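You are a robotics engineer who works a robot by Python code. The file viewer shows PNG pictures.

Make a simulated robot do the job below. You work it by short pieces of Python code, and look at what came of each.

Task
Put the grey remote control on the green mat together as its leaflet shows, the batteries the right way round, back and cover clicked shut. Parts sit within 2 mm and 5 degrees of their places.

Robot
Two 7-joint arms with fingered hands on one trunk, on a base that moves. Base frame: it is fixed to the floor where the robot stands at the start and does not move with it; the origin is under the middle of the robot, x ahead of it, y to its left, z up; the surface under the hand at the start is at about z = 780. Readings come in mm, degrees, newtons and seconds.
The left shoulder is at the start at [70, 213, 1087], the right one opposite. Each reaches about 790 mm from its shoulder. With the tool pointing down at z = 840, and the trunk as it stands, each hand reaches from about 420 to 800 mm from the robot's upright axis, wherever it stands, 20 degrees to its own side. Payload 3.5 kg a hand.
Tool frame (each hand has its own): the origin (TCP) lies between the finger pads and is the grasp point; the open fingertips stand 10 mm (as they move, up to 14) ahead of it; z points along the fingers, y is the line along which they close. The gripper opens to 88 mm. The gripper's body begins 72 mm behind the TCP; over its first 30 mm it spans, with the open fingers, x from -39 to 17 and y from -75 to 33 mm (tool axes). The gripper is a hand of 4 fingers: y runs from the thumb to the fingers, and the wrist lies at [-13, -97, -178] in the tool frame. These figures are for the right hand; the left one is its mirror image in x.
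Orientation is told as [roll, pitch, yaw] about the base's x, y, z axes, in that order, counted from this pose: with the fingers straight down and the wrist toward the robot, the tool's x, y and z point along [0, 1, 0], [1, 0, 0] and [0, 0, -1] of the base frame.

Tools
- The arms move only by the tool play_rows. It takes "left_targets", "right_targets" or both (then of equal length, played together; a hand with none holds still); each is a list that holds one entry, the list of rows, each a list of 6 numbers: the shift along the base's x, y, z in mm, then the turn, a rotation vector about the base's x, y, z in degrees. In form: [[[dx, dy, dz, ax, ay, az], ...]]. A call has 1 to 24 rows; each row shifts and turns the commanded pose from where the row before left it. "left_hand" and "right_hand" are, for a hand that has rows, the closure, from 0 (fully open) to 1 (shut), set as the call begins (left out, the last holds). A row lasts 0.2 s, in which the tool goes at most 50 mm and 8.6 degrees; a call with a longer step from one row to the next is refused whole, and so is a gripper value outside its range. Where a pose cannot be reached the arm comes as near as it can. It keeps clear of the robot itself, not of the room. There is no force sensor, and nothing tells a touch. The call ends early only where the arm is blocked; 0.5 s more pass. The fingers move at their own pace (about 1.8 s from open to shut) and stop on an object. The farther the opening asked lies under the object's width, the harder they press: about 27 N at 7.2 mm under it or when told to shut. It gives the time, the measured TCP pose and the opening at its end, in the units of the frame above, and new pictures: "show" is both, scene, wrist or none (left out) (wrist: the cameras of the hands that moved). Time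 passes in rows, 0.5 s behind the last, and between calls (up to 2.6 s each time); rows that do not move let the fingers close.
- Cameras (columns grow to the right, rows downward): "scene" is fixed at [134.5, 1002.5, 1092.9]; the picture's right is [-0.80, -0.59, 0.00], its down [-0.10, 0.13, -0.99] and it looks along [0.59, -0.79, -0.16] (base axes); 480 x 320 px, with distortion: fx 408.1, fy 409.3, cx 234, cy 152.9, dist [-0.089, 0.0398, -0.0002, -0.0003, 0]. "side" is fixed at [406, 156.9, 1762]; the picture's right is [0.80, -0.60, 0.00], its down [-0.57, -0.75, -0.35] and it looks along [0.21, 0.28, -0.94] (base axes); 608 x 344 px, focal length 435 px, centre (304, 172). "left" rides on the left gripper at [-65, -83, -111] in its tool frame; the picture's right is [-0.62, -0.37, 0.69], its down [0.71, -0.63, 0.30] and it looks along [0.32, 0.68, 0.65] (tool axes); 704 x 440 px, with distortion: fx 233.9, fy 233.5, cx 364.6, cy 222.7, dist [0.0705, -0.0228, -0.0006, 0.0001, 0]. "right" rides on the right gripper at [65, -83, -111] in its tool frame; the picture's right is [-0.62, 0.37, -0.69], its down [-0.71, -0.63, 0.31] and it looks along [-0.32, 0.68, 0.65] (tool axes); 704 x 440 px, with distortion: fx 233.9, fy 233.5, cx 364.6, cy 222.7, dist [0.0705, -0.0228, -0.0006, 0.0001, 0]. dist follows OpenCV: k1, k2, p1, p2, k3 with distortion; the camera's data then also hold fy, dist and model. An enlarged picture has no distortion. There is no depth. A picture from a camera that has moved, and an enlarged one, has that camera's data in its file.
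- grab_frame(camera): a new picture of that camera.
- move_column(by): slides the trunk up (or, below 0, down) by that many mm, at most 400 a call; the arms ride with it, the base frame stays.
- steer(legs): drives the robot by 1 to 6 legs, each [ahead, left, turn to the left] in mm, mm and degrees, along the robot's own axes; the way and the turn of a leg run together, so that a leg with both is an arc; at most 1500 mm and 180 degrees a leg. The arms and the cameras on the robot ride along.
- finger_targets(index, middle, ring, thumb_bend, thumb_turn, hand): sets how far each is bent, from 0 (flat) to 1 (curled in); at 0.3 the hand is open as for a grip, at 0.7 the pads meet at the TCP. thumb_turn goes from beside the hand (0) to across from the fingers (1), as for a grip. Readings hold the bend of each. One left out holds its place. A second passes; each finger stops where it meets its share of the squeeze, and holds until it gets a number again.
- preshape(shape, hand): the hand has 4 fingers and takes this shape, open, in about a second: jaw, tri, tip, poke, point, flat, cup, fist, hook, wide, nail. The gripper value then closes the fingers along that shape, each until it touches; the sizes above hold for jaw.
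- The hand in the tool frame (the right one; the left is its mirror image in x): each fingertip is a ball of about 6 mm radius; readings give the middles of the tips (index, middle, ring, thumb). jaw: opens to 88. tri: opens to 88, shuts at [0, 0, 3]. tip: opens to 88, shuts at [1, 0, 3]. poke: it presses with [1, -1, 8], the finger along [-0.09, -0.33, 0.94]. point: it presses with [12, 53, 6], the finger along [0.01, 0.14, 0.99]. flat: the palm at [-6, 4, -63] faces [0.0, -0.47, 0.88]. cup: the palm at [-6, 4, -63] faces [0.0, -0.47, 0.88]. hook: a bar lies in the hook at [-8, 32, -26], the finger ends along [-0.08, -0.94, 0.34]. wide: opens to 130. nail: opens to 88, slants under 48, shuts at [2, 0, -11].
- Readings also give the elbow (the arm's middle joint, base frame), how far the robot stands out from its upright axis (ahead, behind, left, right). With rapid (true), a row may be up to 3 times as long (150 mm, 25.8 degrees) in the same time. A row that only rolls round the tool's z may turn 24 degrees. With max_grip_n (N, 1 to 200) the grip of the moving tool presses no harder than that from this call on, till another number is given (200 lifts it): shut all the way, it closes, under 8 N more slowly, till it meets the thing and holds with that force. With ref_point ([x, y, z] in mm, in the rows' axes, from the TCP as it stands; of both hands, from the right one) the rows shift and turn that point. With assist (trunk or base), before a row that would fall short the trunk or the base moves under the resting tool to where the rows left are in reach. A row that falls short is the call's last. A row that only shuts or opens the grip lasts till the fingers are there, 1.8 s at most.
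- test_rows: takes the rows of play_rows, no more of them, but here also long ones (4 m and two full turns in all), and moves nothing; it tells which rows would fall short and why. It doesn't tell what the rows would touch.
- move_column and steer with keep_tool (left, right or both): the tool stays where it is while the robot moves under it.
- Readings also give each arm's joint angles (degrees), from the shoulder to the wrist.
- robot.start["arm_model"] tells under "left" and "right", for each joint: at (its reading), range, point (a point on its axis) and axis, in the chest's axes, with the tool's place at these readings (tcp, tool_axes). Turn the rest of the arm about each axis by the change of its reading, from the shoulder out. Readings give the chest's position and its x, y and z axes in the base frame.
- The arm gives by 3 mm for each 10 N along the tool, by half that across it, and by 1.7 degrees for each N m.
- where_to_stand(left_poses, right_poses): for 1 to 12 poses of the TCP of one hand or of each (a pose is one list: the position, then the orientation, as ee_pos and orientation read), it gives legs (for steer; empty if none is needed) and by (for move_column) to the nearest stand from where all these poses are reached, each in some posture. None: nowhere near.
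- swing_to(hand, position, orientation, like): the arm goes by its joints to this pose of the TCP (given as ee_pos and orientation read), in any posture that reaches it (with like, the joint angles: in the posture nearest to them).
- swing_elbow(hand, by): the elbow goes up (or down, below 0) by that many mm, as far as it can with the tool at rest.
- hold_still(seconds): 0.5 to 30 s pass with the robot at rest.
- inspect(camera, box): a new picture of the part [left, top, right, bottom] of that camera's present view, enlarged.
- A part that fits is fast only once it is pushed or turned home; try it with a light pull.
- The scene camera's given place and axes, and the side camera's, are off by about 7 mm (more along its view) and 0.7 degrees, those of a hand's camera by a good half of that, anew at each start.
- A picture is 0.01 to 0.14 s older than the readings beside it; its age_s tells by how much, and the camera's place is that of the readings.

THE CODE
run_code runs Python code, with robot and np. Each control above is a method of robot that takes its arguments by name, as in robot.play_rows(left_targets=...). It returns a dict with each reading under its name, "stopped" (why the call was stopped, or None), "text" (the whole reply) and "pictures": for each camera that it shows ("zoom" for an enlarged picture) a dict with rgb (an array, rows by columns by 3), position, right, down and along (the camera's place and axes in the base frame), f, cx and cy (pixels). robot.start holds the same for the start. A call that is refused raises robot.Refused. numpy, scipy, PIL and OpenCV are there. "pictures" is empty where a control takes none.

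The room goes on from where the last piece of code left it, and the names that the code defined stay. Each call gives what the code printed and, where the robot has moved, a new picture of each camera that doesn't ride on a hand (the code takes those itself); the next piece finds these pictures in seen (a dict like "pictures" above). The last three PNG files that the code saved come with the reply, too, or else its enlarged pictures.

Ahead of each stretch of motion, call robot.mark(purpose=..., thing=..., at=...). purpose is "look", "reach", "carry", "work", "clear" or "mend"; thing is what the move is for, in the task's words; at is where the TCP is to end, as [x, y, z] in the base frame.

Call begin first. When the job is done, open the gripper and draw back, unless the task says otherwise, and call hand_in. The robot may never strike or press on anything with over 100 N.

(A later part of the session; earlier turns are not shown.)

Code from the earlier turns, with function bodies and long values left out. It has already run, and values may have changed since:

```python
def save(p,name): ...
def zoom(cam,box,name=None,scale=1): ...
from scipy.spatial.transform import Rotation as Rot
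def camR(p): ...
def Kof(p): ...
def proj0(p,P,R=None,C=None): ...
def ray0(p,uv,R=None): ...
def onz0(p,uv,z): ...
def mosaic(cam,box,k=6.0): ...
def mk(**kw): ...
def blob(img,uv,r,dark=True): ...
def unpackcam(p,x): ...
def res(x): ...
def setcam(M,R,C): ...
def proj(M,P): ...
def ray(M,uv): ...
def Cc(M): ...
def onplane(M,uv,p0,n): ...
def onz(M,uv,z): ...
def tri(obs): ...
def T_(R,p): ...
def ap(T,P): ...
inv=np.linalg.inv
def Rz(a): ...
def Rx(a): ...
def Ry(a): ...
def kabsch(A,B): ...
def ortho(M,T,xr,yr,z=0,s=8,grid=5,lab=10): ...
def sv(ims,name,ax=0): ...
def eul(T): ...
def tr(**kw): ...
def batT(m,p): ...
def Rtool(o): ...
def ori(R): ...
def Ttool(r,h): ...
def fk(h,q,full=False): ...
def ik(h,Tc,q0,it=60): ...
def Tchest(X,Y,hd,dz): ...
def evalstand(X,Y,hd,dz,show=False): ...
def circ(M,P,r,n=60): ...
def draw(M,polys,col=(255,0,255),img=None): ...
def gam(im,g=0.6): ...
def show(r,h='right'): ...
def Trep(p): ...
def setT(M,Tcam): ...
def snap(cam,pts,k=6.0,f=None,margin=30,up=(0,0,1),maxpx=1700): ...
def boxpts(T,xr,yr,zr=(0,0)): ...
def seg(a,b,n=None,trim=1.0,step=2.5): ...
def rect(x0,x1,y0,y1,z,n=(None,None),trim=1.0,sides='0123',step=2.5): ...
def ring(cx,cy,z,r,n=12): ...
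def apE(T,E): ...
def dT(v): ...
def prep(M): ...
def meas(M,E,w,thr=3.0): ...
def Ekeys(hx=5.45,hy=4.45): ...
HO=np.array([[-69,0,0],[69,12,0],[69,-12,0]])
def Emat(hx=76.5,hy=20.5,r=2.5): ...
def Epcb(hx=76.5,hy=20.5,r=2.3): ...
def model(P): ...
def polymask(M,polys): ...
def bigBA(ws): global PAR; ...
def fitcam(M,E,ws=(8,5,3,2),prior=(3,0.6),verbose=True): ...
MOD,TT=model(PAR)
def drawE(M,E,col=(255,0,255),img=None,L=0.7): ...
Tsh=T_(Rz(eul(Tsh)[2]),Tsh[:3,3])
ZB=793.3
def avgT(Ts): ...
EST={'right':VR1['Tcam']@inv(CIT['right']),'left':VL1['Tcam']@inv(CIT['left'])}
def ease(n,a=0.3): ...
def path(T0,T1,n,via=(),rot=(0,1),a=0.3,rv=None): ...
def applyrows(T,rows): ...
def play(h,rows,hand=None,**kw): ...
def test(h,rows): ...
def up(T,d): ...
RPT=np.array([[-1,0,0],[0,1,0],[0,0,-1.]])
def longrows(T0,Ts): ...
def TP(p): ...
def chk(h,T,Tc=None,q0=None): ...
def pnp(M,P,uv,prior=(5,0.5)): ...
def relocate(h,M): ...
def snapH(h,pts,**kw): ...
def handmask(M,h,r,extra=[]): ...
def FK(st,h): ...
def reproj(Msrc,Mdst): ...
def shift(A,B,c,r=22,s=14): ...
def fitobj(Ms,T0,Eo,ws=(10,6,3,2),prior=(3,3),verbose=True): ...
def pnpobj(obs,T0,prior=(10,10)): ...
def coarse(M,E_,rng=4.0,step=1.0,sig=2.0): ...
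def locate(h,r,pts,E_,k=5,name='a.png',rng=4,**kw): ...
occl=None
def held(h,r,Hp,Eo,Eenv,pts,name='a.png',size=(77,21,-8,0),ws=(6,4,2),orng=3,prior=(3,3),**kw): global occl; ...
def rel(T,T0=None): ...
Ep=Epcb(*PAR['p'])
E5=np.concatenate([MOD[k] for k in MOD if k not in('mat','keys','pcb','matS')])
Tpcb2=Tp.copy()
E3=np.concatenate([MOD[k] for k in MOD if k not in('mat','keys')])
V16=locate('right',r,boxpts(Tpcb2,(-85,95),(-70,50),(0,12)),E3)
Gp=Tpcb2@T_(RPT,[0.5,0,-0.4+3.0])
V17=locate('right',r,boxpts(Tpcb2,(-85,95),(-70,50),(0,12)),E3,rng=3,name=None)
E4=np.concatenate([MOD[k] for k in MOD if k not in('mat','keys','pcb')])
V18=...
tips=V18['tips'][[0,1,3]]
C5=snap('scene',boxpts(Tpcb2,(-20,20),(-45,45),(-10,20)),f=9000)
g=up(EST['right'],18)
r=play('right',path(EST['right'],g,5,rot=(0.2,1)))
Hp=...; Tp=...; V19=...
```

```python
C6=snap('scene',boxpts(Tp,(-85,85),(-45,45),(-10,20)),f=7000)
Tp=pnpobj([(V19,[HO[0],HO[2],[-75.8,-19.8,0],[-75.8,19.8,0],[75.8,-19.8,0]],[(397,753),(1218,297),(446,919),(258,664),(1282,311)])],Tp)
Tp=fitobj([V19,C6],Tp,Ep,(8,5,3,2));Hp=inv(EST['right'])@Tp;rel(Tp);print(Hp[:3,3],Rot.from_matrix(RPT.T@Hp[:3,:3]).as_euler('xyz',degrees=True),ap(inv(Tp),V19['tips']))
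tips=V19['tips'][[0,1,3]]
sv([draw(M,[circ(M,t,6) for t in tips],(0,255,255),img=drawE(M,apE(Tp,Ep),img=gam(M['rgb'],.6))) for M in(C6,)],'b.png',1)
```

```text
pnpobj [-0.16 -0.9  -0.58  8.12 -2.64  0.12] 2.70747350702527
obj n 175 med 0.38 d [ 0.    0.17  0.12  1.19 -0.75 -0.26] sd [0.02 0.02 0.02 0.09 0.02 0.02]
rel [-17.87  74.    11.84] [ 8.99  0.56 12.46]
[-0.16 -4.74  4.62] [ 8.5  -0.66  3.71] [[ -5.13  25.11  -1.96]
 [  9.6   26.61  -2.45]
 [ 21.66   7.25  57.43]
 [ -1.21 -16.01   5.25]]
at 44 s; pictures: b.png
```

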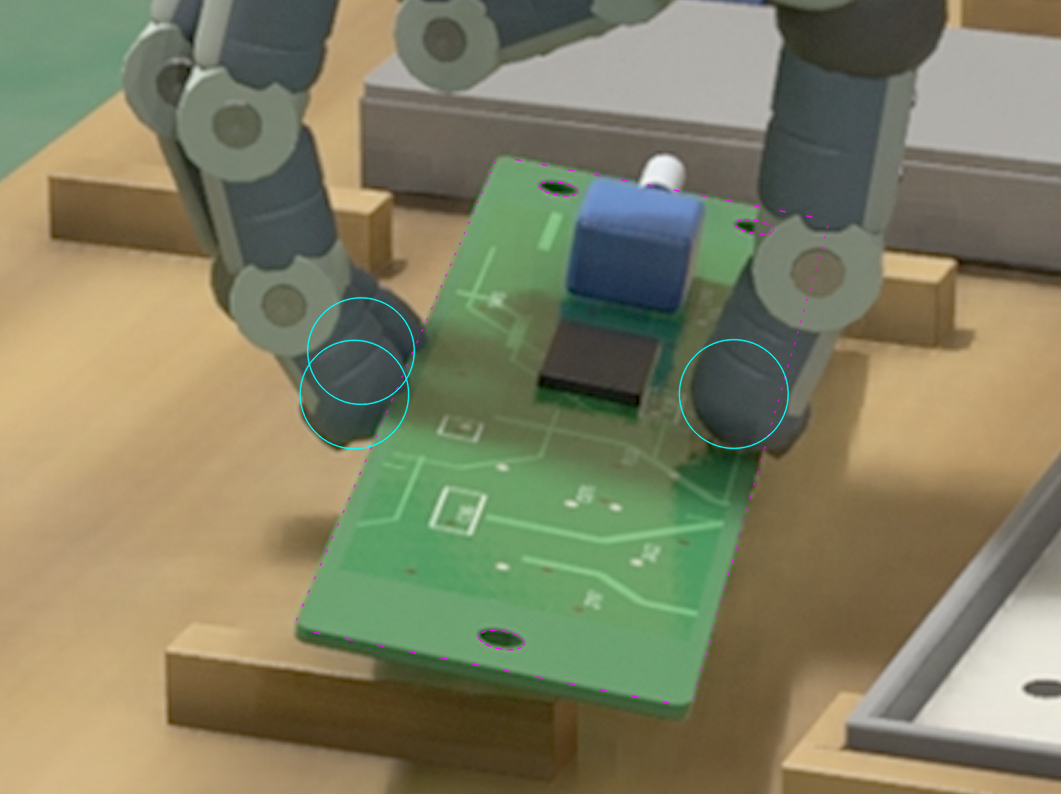

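```python
goal=Tsh@T_(Rx(8),[0,-0.35,18.5])@inv(Hp);print(goal[:3,3],ori(goal[:3,:3]))
p0=EST['right'][:3,3]
rows=path(EST['right'],goal,11,via=[p0+[0,0,18],goal[:3,3]+[0,0,12]],rot=(0.05,0.9))
test('right',rows)
r=play('right',rows)
V20,Tp,Hp=held('right',r,Hp,Ep,E5,boxpts(Tsh,(-92,92),(-40,70),(0,20)),size=(77,21,-2,0),rng=3,orng=2,ws=(12,8,4,2));rel(Tp)
C7=snap('scene',boxpts(Tsh,(-92,92),(-35,35),(-10,30)),f=6000)
S7=snap('side',boxpts(Tsh,(-92,92),(-35,35),(-10,30)),f=3500)
Tp=fitobj([V20,C7,S7],Tp,Ep,(5,3,2));Hp=inv(EST['right'])@Tp;rel(Tp)
sv([drawE(M,apE(Tp,Ep),(255,255,0),img=drawE(M,E5,img=gam(M['rgb'],.7))) for M in(C7,S7)],'b.png',1)
```

```text
[540.81 412.54 826.06] [ 0.63  0.54 17.03]
every row is in reach
right fingertips at the last pose, as now bent (base frame): [[560.0, 426.0, 823.0], [566.0, 413.0, 822.0], [546.0, 392.0, 880.0], [522.0, 407.0, 824.0]]
stopped None t 46.3 right [542.6, 414.5, 825.2] [0.3, 0.5, 17.1] open 31.4 bend [0.57, 0.56, 1.0, 0.56, 1.0] 
 tips [[6.6, 20.0, 2.9], [-6.6, 21.0, 2.7], [-21.2, -4.7, -53.5], [0.0, -21.4, 1.8]] 
 q [108.2, -7.4, 68.7, 104.8, 70.5, 24.1, 13.4] chest [128.4, 277.5, 1088.6]
 est [540.81 412.54 826.06] [ 0.63  0.54 17.03]
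 coarse [-0.5  0.5 -2. ] 92.4 second 67.3 [-1.  0.  0.]
cam right n 190 med px 0.27 d [ 0.25 -0.02 -0.47] [-0.02  0.01 -0.03] sd [0.11 0.04 0.03 0.01 0.03 0.01]
right tool [541.55 411.95 827.6 ] [ 0.38  0.52 17.17]
 vs commanded [ 0.74 -0.59  1.54]  vs rep [-0.63 -0.69  2.7 ]
 coarse [-0.5  0.   1. ] 34.5 second 33.0 [ 0.5  0.5 -1. ]
obj n 66 med 0.11 d [-0.1   0.89 -3.25  2.71  0.18 -0.5 ] sd [0.04 0.21 0.57 0.66 0.17 0.08]
part [537.74 410.96 820.94] [ 10.72   0.02 -69.58] in hand [ 0.14 -3.87  6.7 ] [11.21 -0.39  3.24] 
tips in part [[-5.1, 24.5, -0.9], [8.2, 24.8, -0.9], [21.7, 9.7, 59.3], [-0.8, -16.2, 8.2]]
rel [ 0.58  1.   17.95] [10.72  0.02 -0.32]
obj n 244 med 0.65 d [-0.55 -0.28  0.94 -1.1  -0.13 -0.03] sd [0.04 0.02 0.04 0.09 0.03 0.02]
rel [ 0.03  0.56 18.82] [ 9.62 -0.11 -0.37]
at 46 s; pictures: scene, side, a.png, b.png
```

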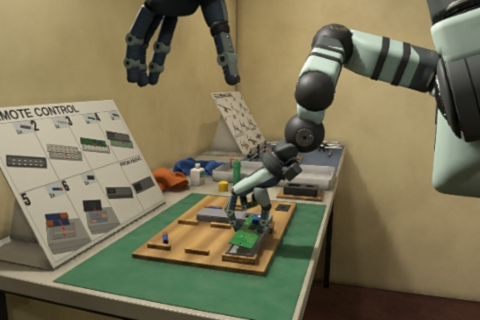

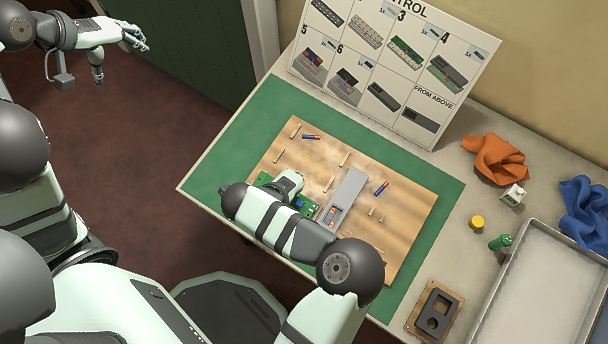

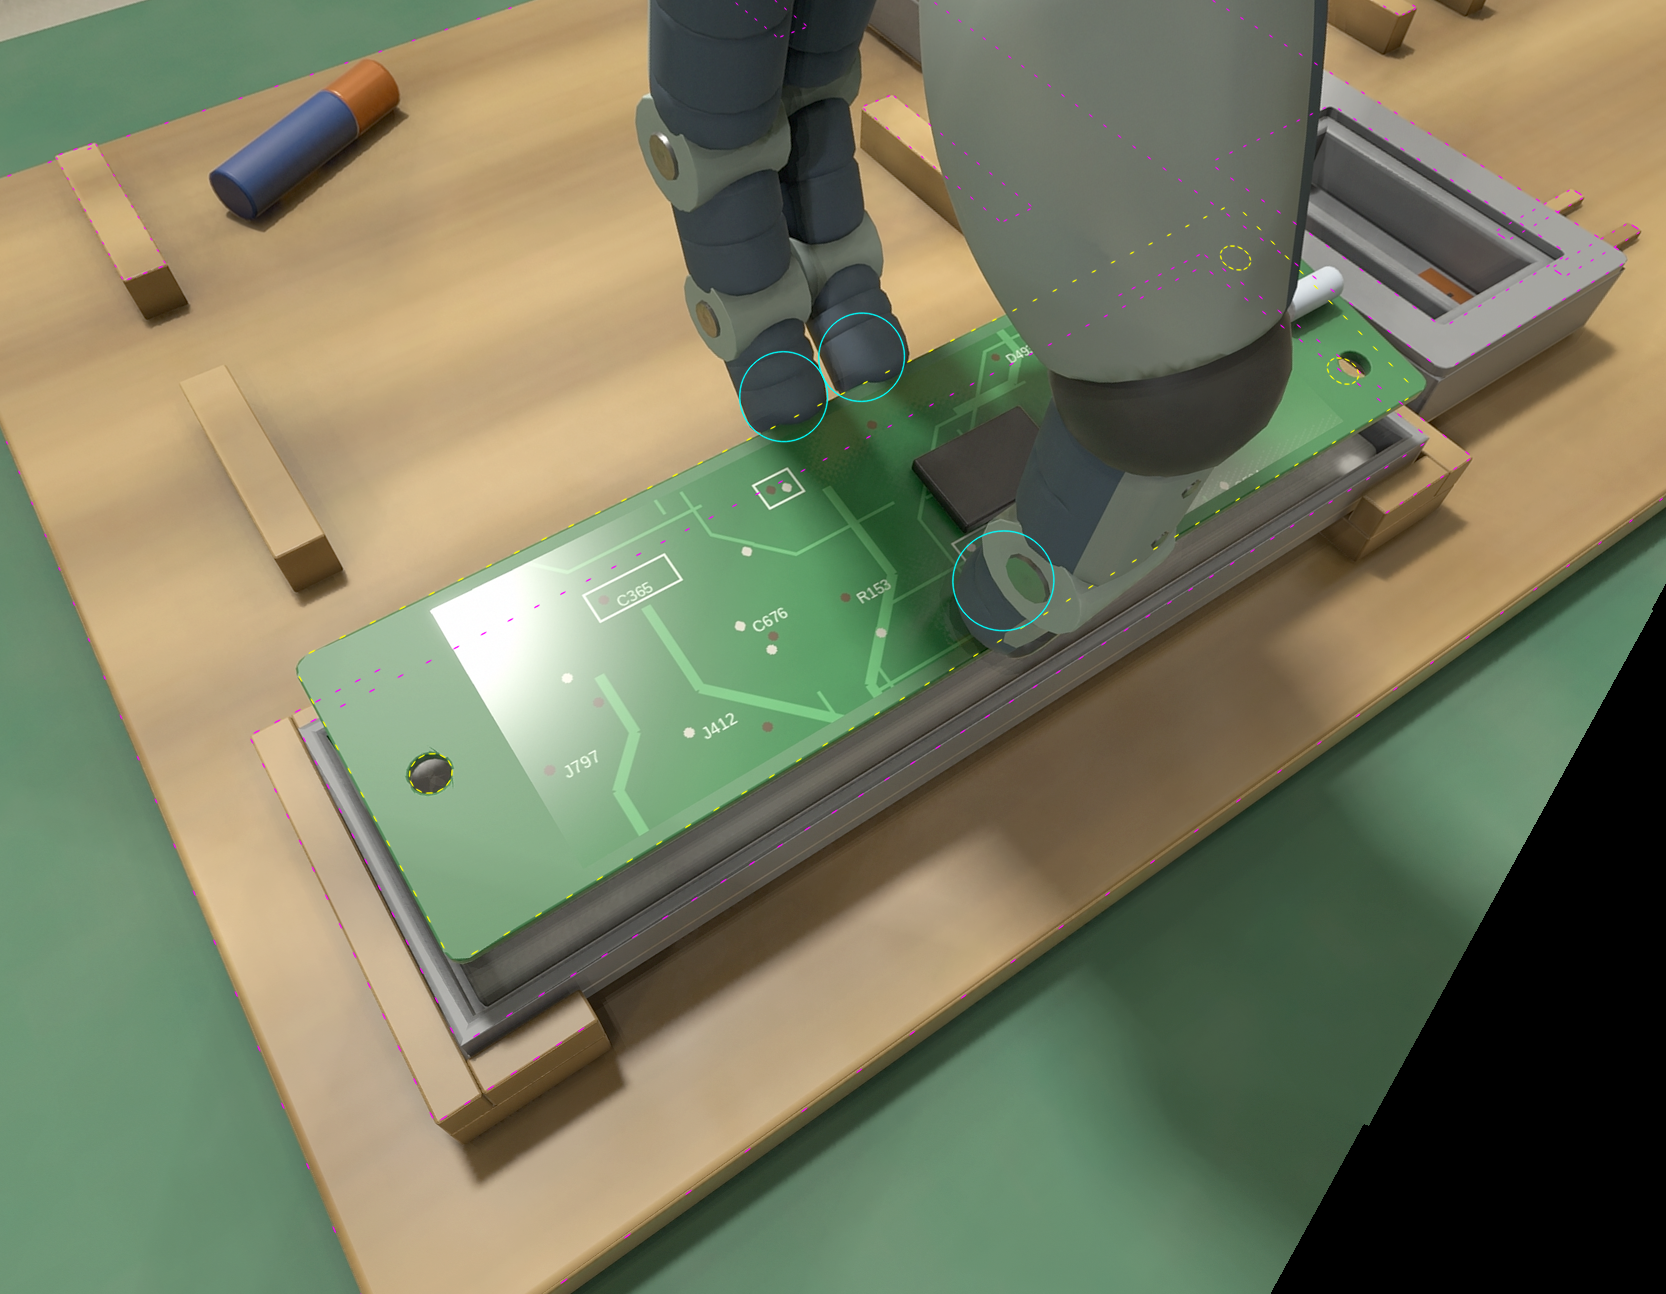

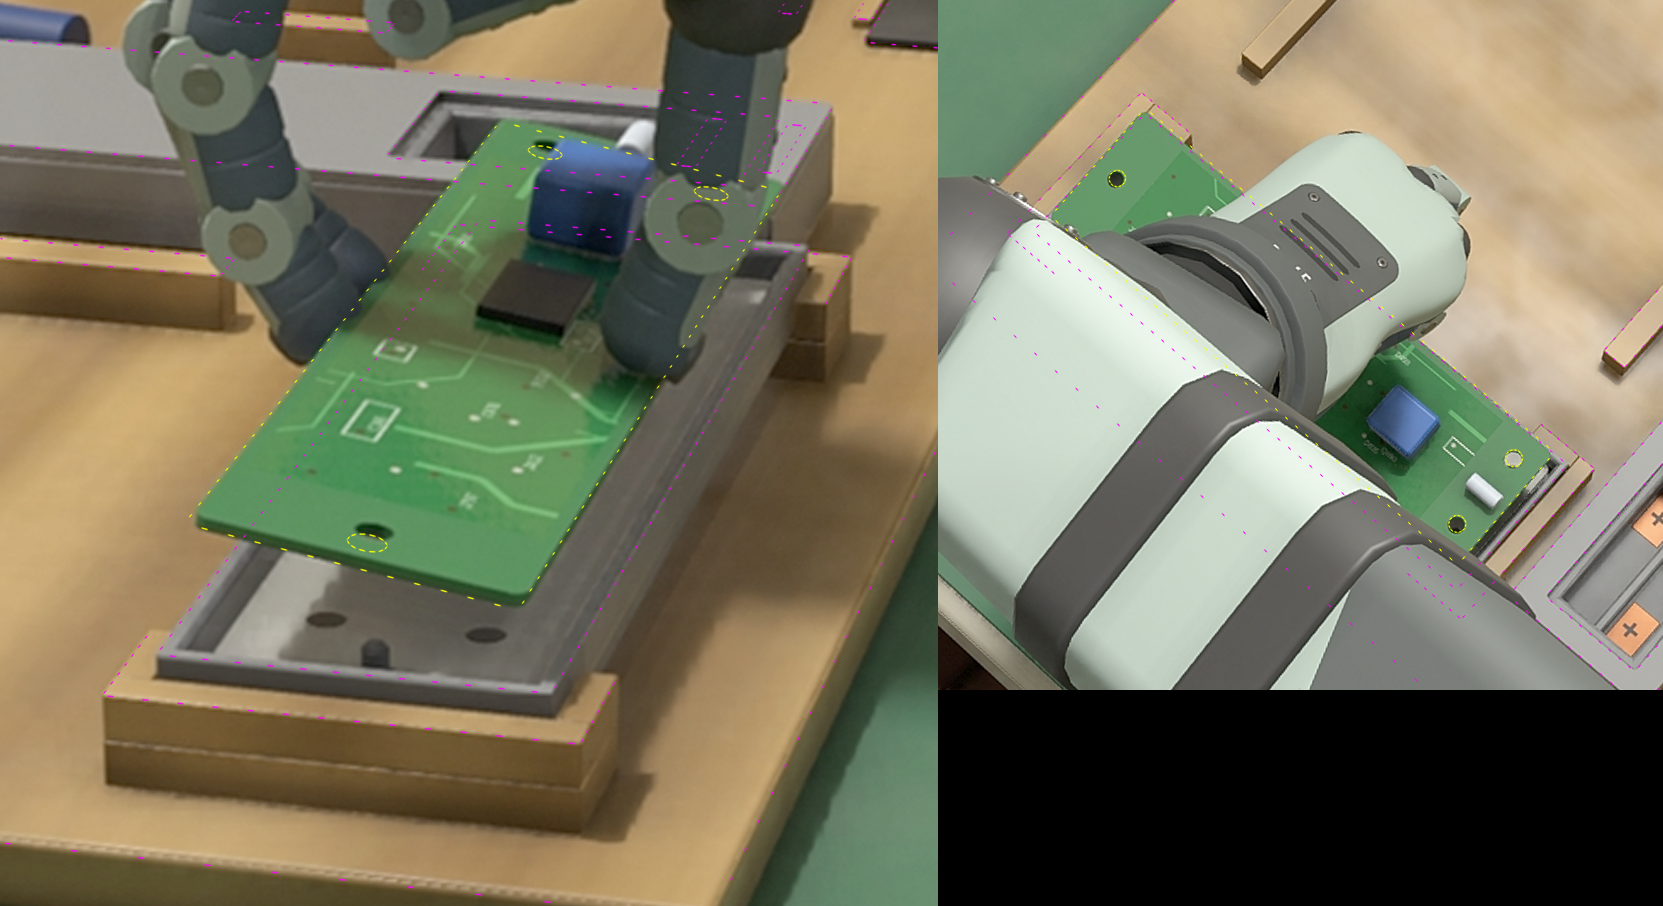

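```python
vv=[(477,639),(583,685),(634,595),(661,615),(644,532),(683,478),(761,601)]
VIA=ap(inv(Tpcb2),onplane(V16,[blob(V16['rgb'],q,8,False) for q in vv],Tpcb2[:3,3],Tpcb2[:3,2]));VIA[:,2]=0;print(VIA)
o1=[blob(V20['rgb'],q,8,False) for q in[(567,678),(689,732),(740,626),(771,649),(746,551),(786,487),(881,632)]]
o2=[blob(C7['rgb'],q,8,False) for q in[(396,469),(517,470),(475,418),(514,421),(422,384)]]
w0=C7['rgb'].shape[1]
Tp=pnpobj([(V20,np.r_[VIA,HO[[0,2]]],o1+[(431,773),(1353,365)]),(C7,np.r_[VIA[:5],HO[:1]],o2+[(373,531)]),(S7,HO,[(1117-w0,179),(1514-w0,458),(1457-w0,523)])],Tp);rel(Tp)
Ep2=np.concatenate([ring(a,b,0,2.3,16) for a,b,_ in HO]+[ring(a,b,0,0.62,8) for a,b,_ in VIA]+[rect(-76.5,76.5,-20.5,20.5,0,(40,12),2.5,sides='12')])
Tp=fitobj([V20,C7,S7],Tp,Ep2,(2,1.5));Hp=inv(EST['right'])@Tp;rel(Tp);print(Hp[:3,3],ap(inv(Tp),V20['tips']))
sv([drawE(M,apE(Tp,np.r_[Ep,Ep2]),(255,255,0),img=gam(M['rgb'],.7)) for M in(C7,S7)],'b.png',1)
```

```text
[[-50.5    2.37   0.  ]
 [-41.93 -10.93   0.  ]
 [-29.5   -2.27   0.  ]
 [-27.93  -6.92   0.  ]
 [-23.21   6.17   0.  ]
 [-13.65  11.61   0.  ]
 [-15.26 -11.9    0.  ]]
pnpobj [ 0.46 -0.41  1.18 -0.57  0.33  0.13] 2.4008606669964365
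rel [ 0.48 -0.05 19.91] [ 9.04  0.19 -0.19]
obj n 323 med 0.43 d [-0.07 -0.14  0.23 -0.58 -0.22 -0.07] sd [0.02 0.02 0.02 0.08 0.02 0.02]
rel [ 0.42 -0.22 20.12] [ 8.47 -0.02 -0.3 ]
[ 0.24 -5.12  4.54] [[ -4.9   25.4   -2.31]
 [  8.33  25.65  -2.24]
 [ 21.86   8.23  57.3 ]
 [ -0.67 -15.64   5.25]]
at 46 s; pictures: b.png
```

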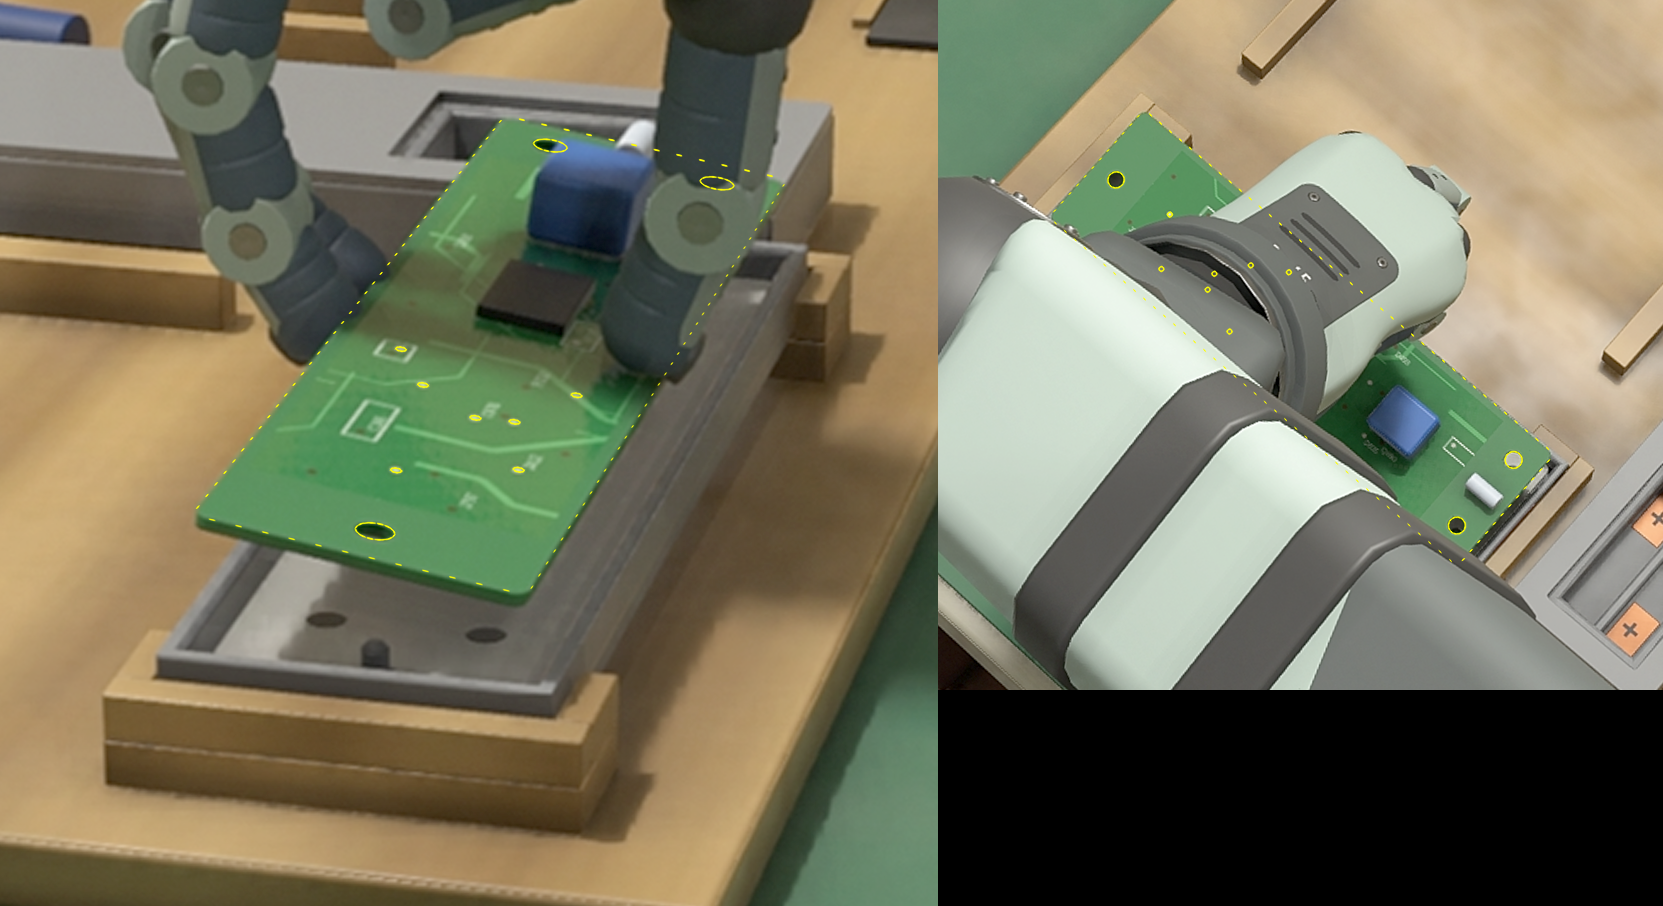

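```python
goal=Tsh@T_(Rx(8.4),[0,-0.35,11.9])@inv(Hp)
r=play('right',path(EST['right'],goal,4,via=[goal[:3,3]+[0,0,4]],rot=(0,.8)))
def pcbcheck(r,Hp):
    global occl
    occl=boxpts(Hp,(-79,79),(-23,23),(-3,1))
    M=locate('right',r,boxpts(Tsh,(-92,92),(-40,70),(0,15)),E5,rng=3,name=None);occl=None
    C=snap('scene',boxpts(Tsh,(-92,92),(-35,35),(-10,25)),f=5000);S=snap('side',boxpts(Tsh,(-92,92),(-35,35),(-10,25)),f=3000)
    Tp=fitobj([M,C,S],EST['right']@Hp,Ep2,(4,2,1.5),prior=(.5,.5));rel(Tp)
    sv(drawE(M,apE(Tp,Ep2),(255,255,0),img=drawE(M,E5,img=gam(M['rgb'],.8))),'a.png')
    sv([drawE(M,apE(Tp,Ep2),(255,255,0),img=gam(M['rgb'],.7)) for M in(C,S)],'b.png',1)
    return M,Tp,inv(EST['right'])@Tp
V21,Tp,Hp=pcbcheck(r,Hp);print(Hp[:3,3])
```

```text
stopped None t 47.6 right [542.1, 413.0, 816.4] [0.3, 0.5, 17.2] open 29.6 bend [0.56, 0.56, 1.0, 0.56, 1.0] 
 tips [[7.0, 21.5, 3.2], [-7.7, 22.3, 2.8], [-21.2, -4.7, -53.5], [1.7, -21.9, 2.9]] 
 q [107.3, -7.8, 67.8, 104.3, 69.8, 25.0, 13.2] chest [128.5, 277.6, 1088.7]
 est [541.28 412.32 819.37] [ 0.39  0.59 17.47]
 coarse [ 0.5 -0.5  0.5] 77.3 second 66.3 [ 1.   0.  -1.5]
cam right n 153 med px 0.32 d [ 0.19  0.44 -0.41] [-0.06  0.08 -0.18] sd [0.15 0.06 0.04 0.02 0.04 0.02]
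right tool [541.04 412.98 818.62] [ 0.16  0.55 17.12]
 vs commanded [-0.24  0.66 -0.75]  vs rep [-0.59 -0.65  0.42]
obj n 326 med 0.51 d [-0.26  0.13  0.05 -0.72  0.25 -0.65] sd [0.03 0.02 0.03 0.1  0.02 0.02]
rel [-0.98 -0.21 11.21] [ 7.7   0.1  -0.95]
[ 0.51 -5.02  4.47]
at 48 s; pictures: scene, side, a.png, b.png
```

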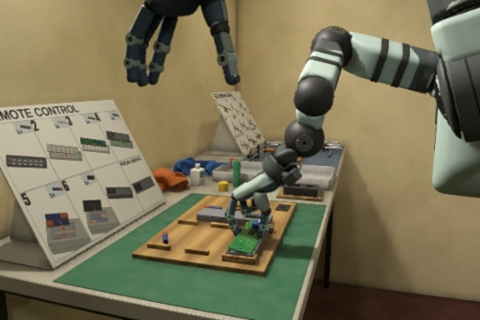

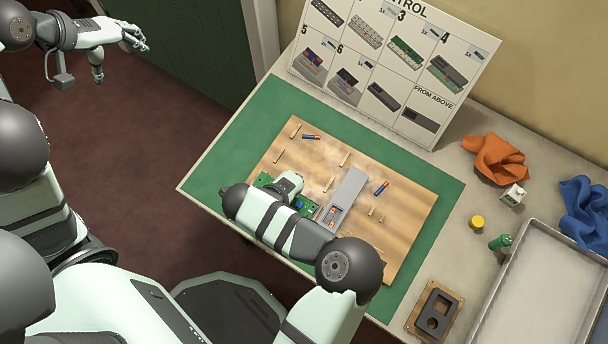

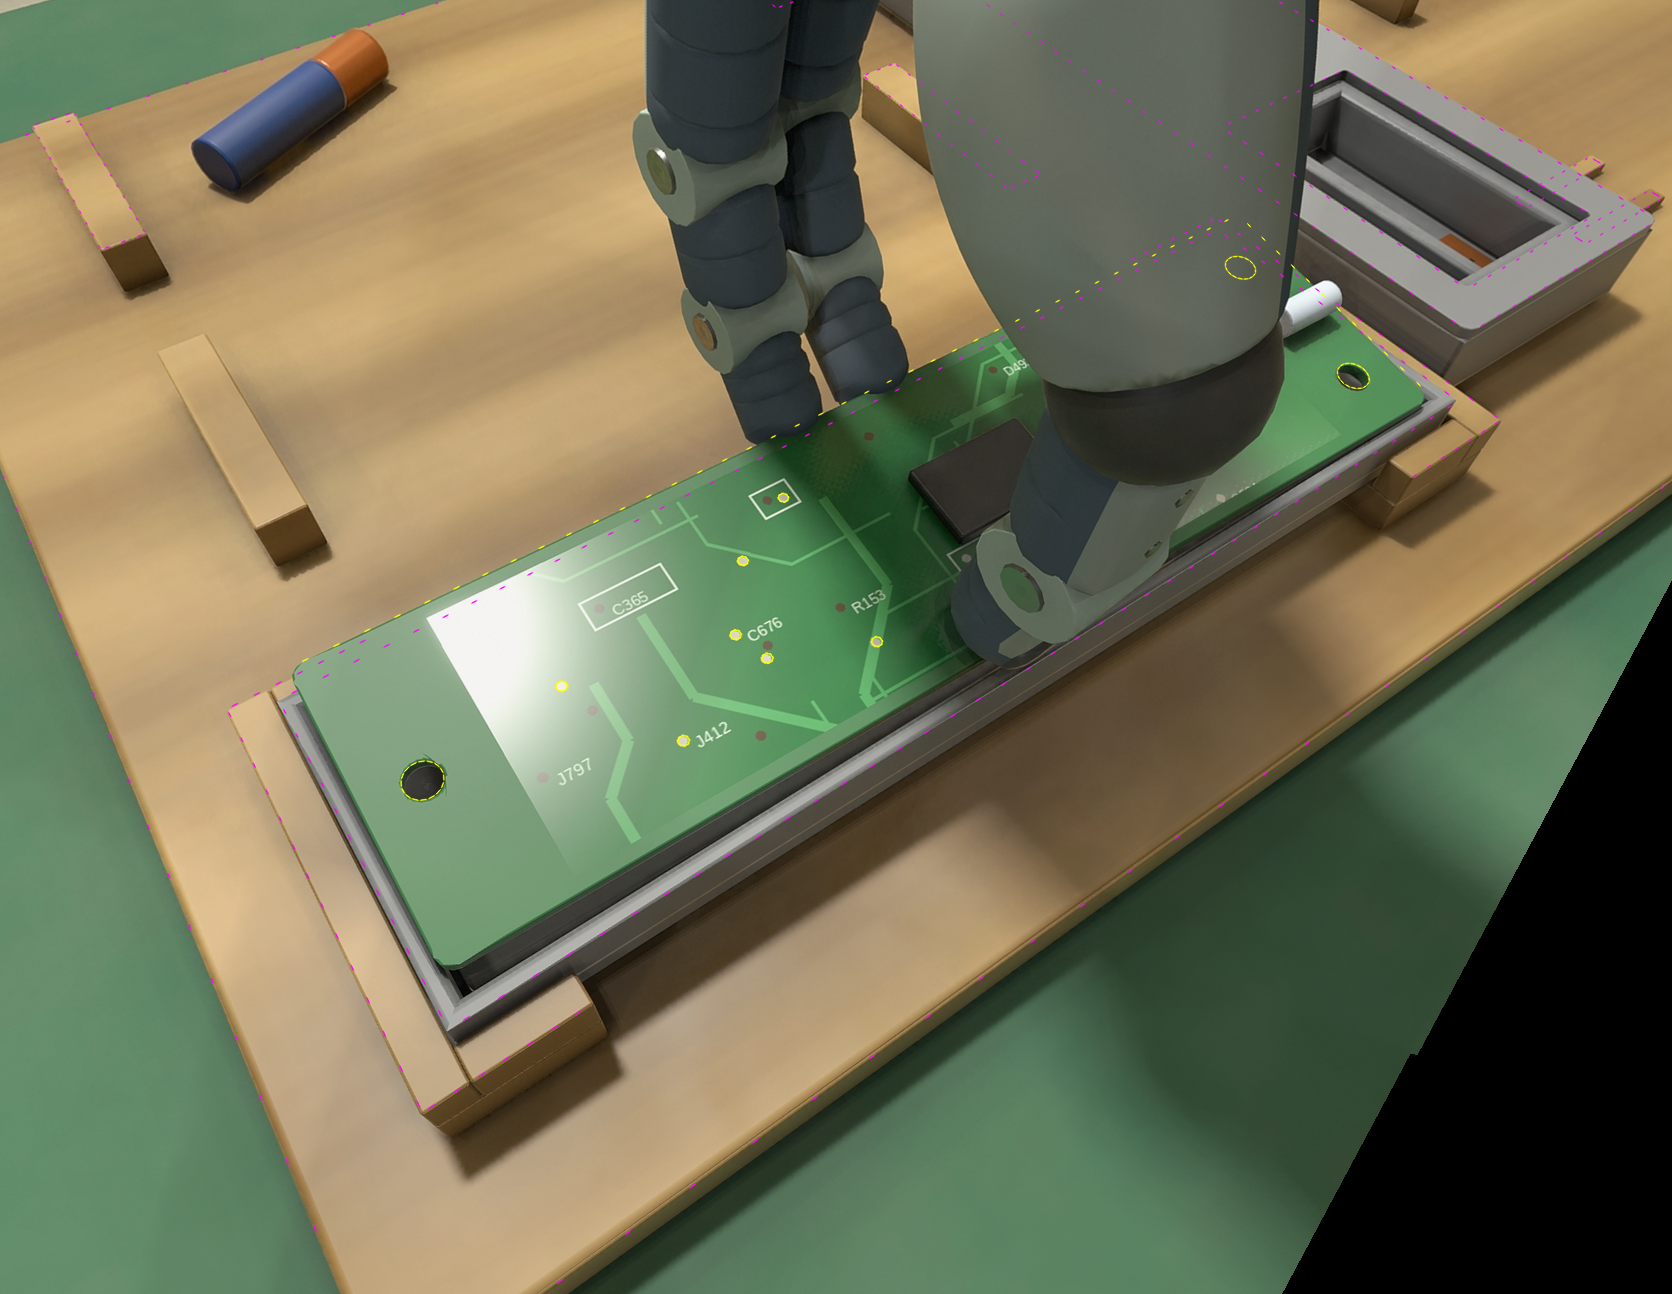

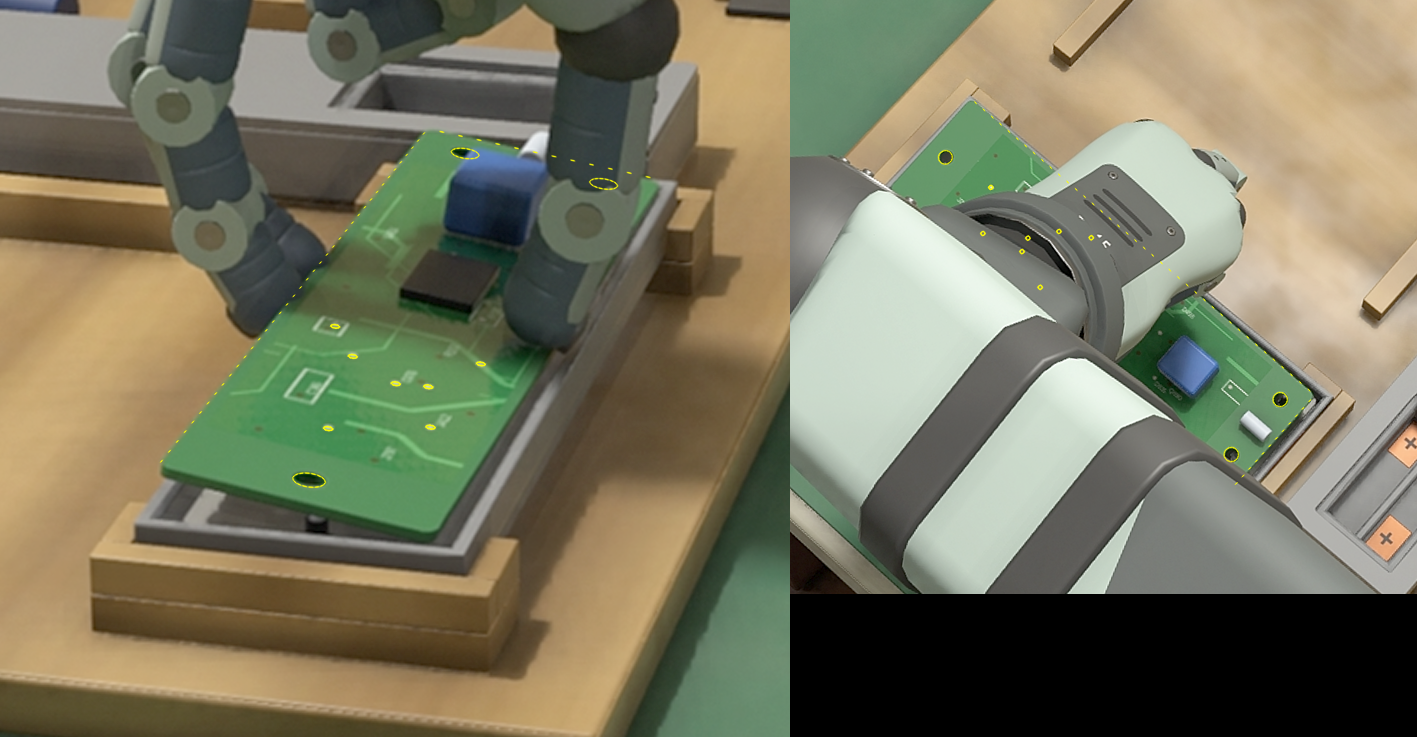

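```python
goal=Tsh@T_(Rz(-0.1)@Rx(7.7),[-0.05,-0.3,11.6])@inv(Hp)
r=play('right',path(EST['right'],goal,2))
V22,Tp,Hp=pcbcheck(r,Hp);print(Hp[:3,3])
```

```text
stopped None t 48.1 right [542.6, 413.1, 817.9] [0.2, 0.7, 18.1] open 29.4 bend [0.56, 0.56, 1.0, 0.57, 1.0] 
 tips [[7.0, 20.9, 3.9], [-7.7, 22.3, 2.8], [-21.2, -4.7, -53.5], [1.7, -21.9, 2.9]] 
 q [107.4, -7.2, 67.7, 104.7, 69.2, 25.0, 12.1] chest [128.5, 277.4, 1088.6]
 est [541.27 412.17 819.01] [ 0.05  0.55 17.98]
 coarse [-0.5  0.5  0. ] 88.4 second 80.5 [ 0.5  1.  -2.5]
cam right n 174 med px 0.24 d [0.12 0.41 0.13] [-0.15 -0.01  0.09] sd [0.1  0.04 0.03 0.01 0.02 0.01]
right tool [541.65 411.78 819.03] [ 0.31  0.73 17.89]
 vs commanded [ 0.38 -0.39  0.01]  vs rep [-0.34 -0.82  1.85]
obj n 290 med 0.26 d [-0.27  0.13 -0.44 -0.14 -0.2  -1.16] sd [0.02 0.02 0.03 0.11 0.03 0.02]
rel [ 0.15  0.09 11.22] [ 7.38  0.22 -1.37]
[ 0.79 -4.84  4.89]
at 48 s; pictures: scene, side, a.png, b.png
```

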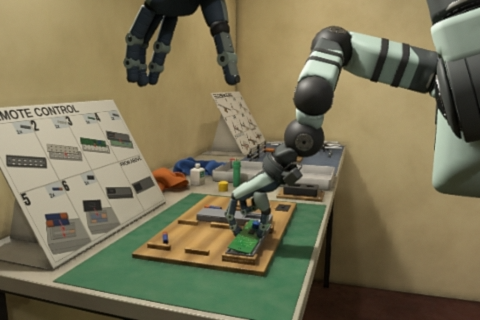

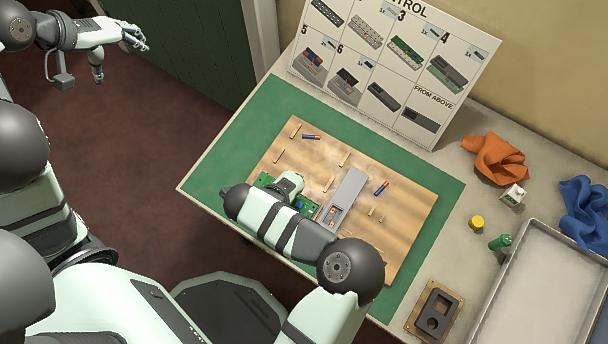

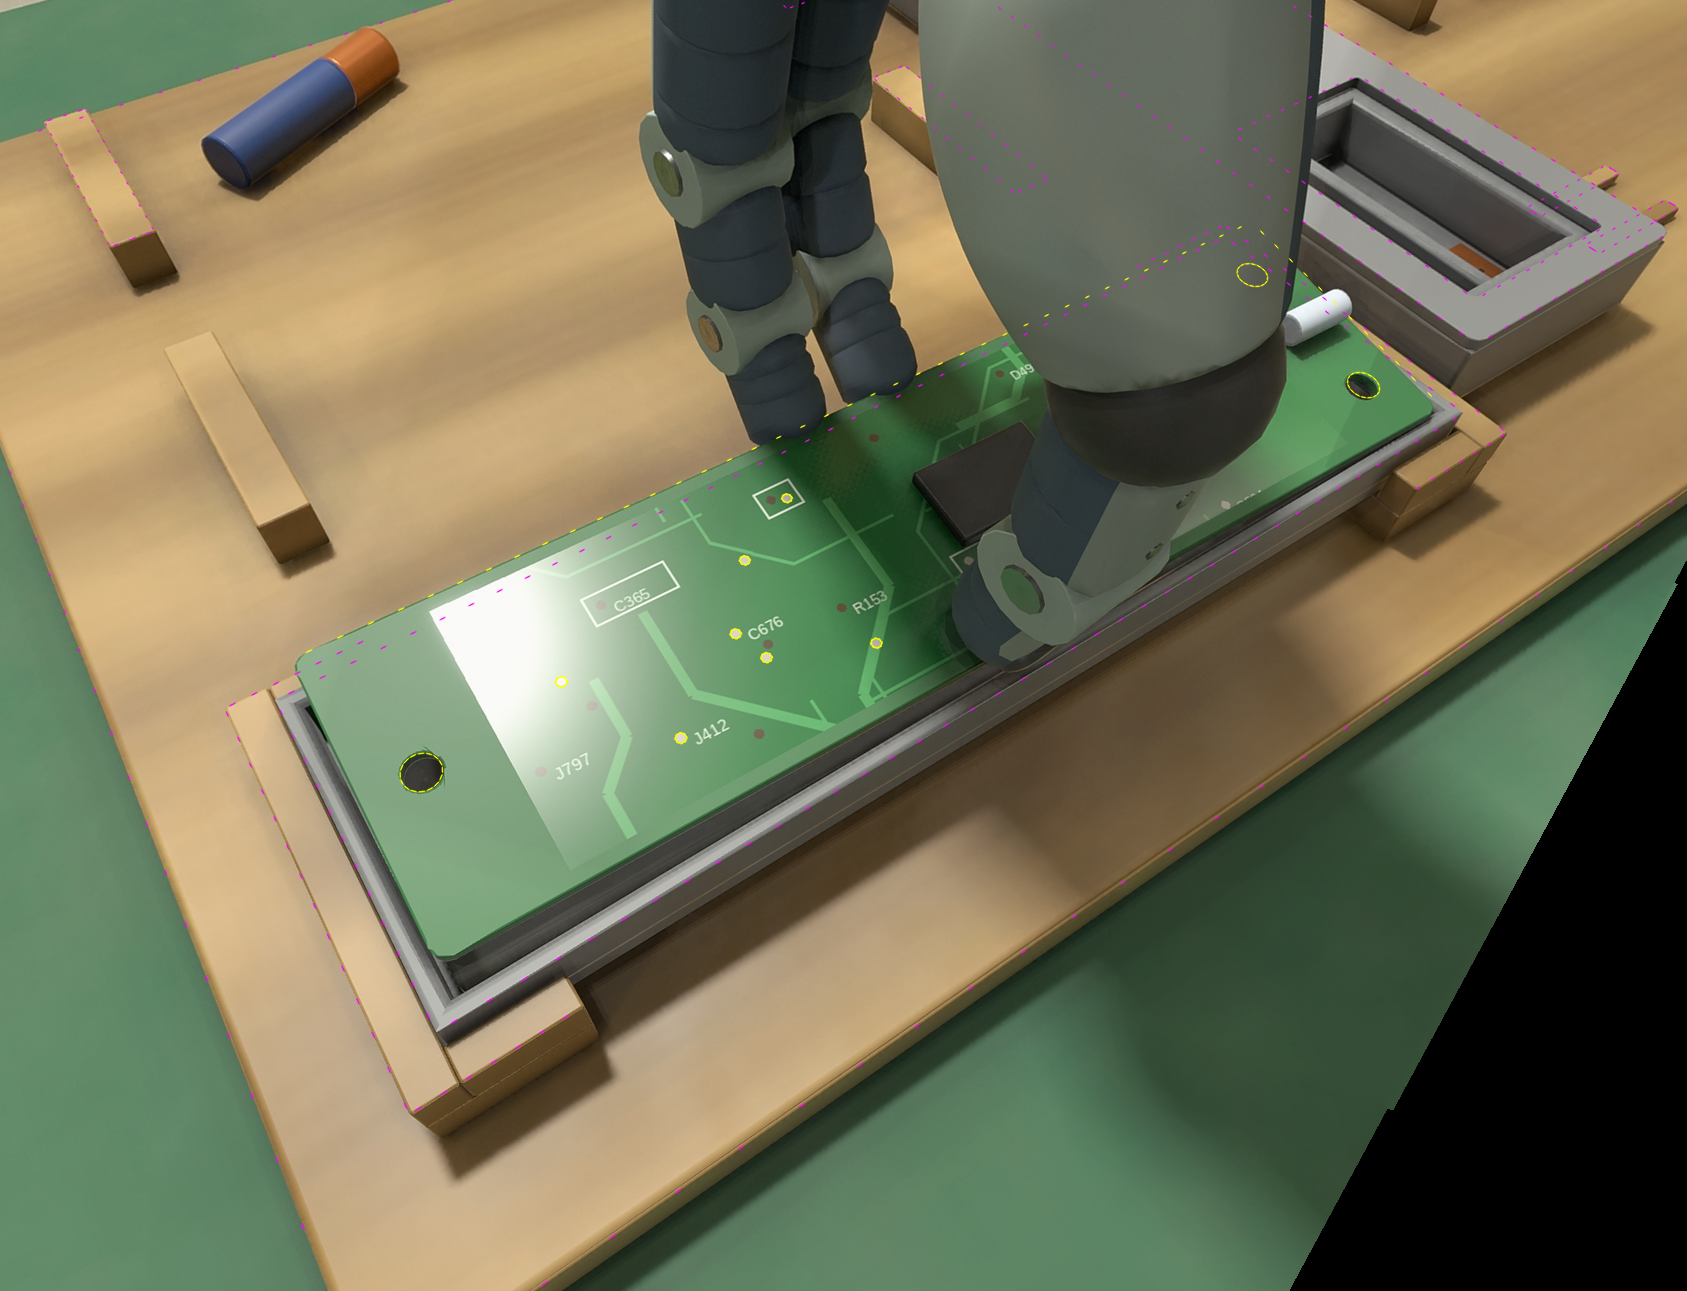

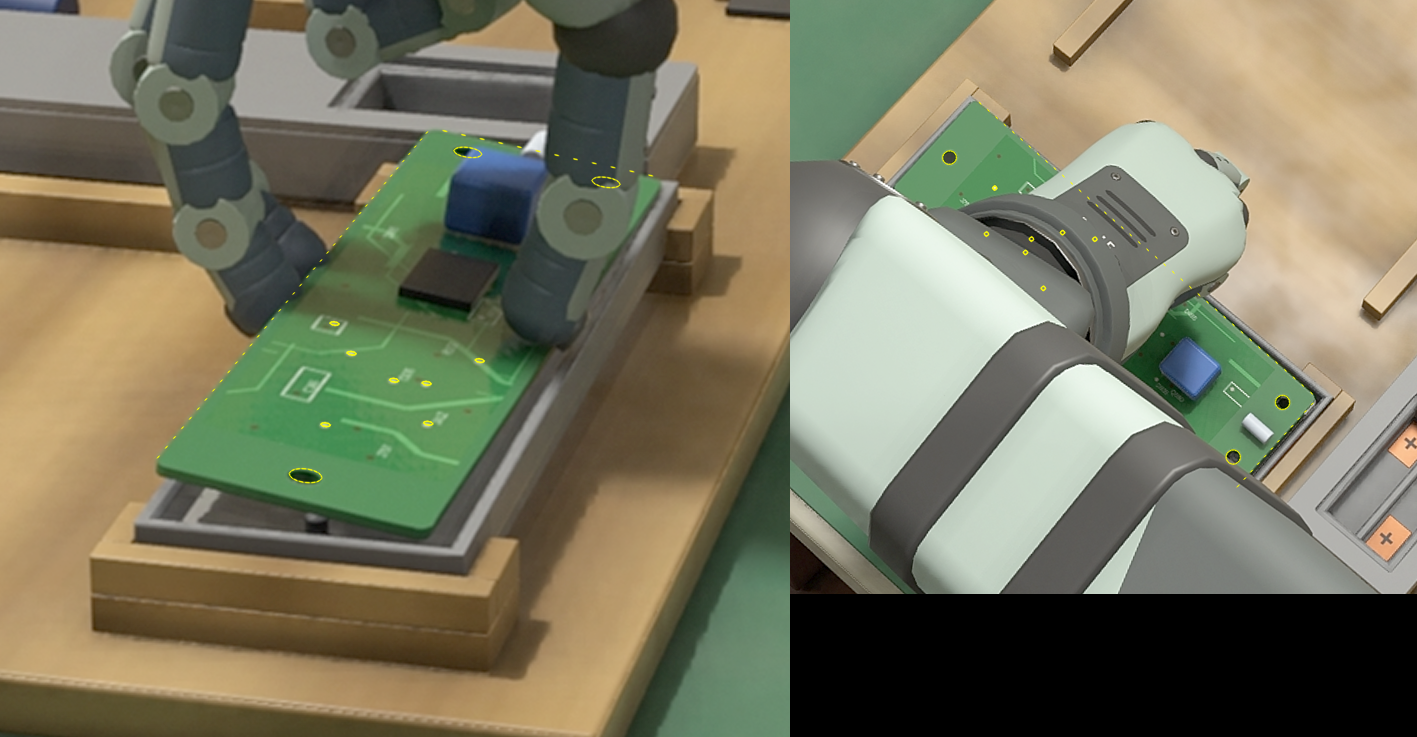

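```python
goal=Tsh@T_(Rz(0.0)@Rx(7.4),[0,-0.3,12.2])@inv(Hp)
r=play('right',list(path(EST['right'],goal,2))+[[0]*6])
V23,Tp,Hp=pcbcheck(r,Hp);print(Hp[:3,3])
```

```text
stopped None t 49.1 right [541.1, 413.9, 819.7] [0.1, 0.5, 19.7] open 30.9 bend [0.56, 0.56, 1.0, 0.55, 1.0] 
 tips [[6.8, 20.9, 2.5], [-7.7, 22.3, 2.8], [-21.2, -4.7, -53.5], [1.4, -22.7, 2.4]] 
 q [107.7, -6.7, 67.7, 105.2, 68.1, 25.3, 10.3] chest [128.5, 277.5, 1088.6]
 est [541.2  411.91 820.01] [ 0.09  0.71 19.26]
 coarse [ 0.5 -0.5 -0.5] 84.3 second 72.0 [ 1.5  0.  -2.5]
cam right n 166 med px 0.32 d [-0.44  0.26 -0.48] [ 0.01  0.2  -0.01] sd [0.14 0.06 0.04 0.01 0.04 0.01]
right tool [540.58 412.43 820.39] [ 0.14  0.44 19.68]
 vs commanded [-0.62  0.52  0.38]  vs rep [-1.23 -2.9   1.52]
obj n 320 med 0.33 d [ 0.28 -0.    0.18 -0.52  0.6   0.56] sd [0.02 0.02 0.02 0.1  0.02 0.02]
rel [-0.4  -0.7  12.73] [7.15 0.57 1.06]
[ 0.51 -4.86  4.71]
at 49 s; pictures: scene, side, a.png, b.png
```

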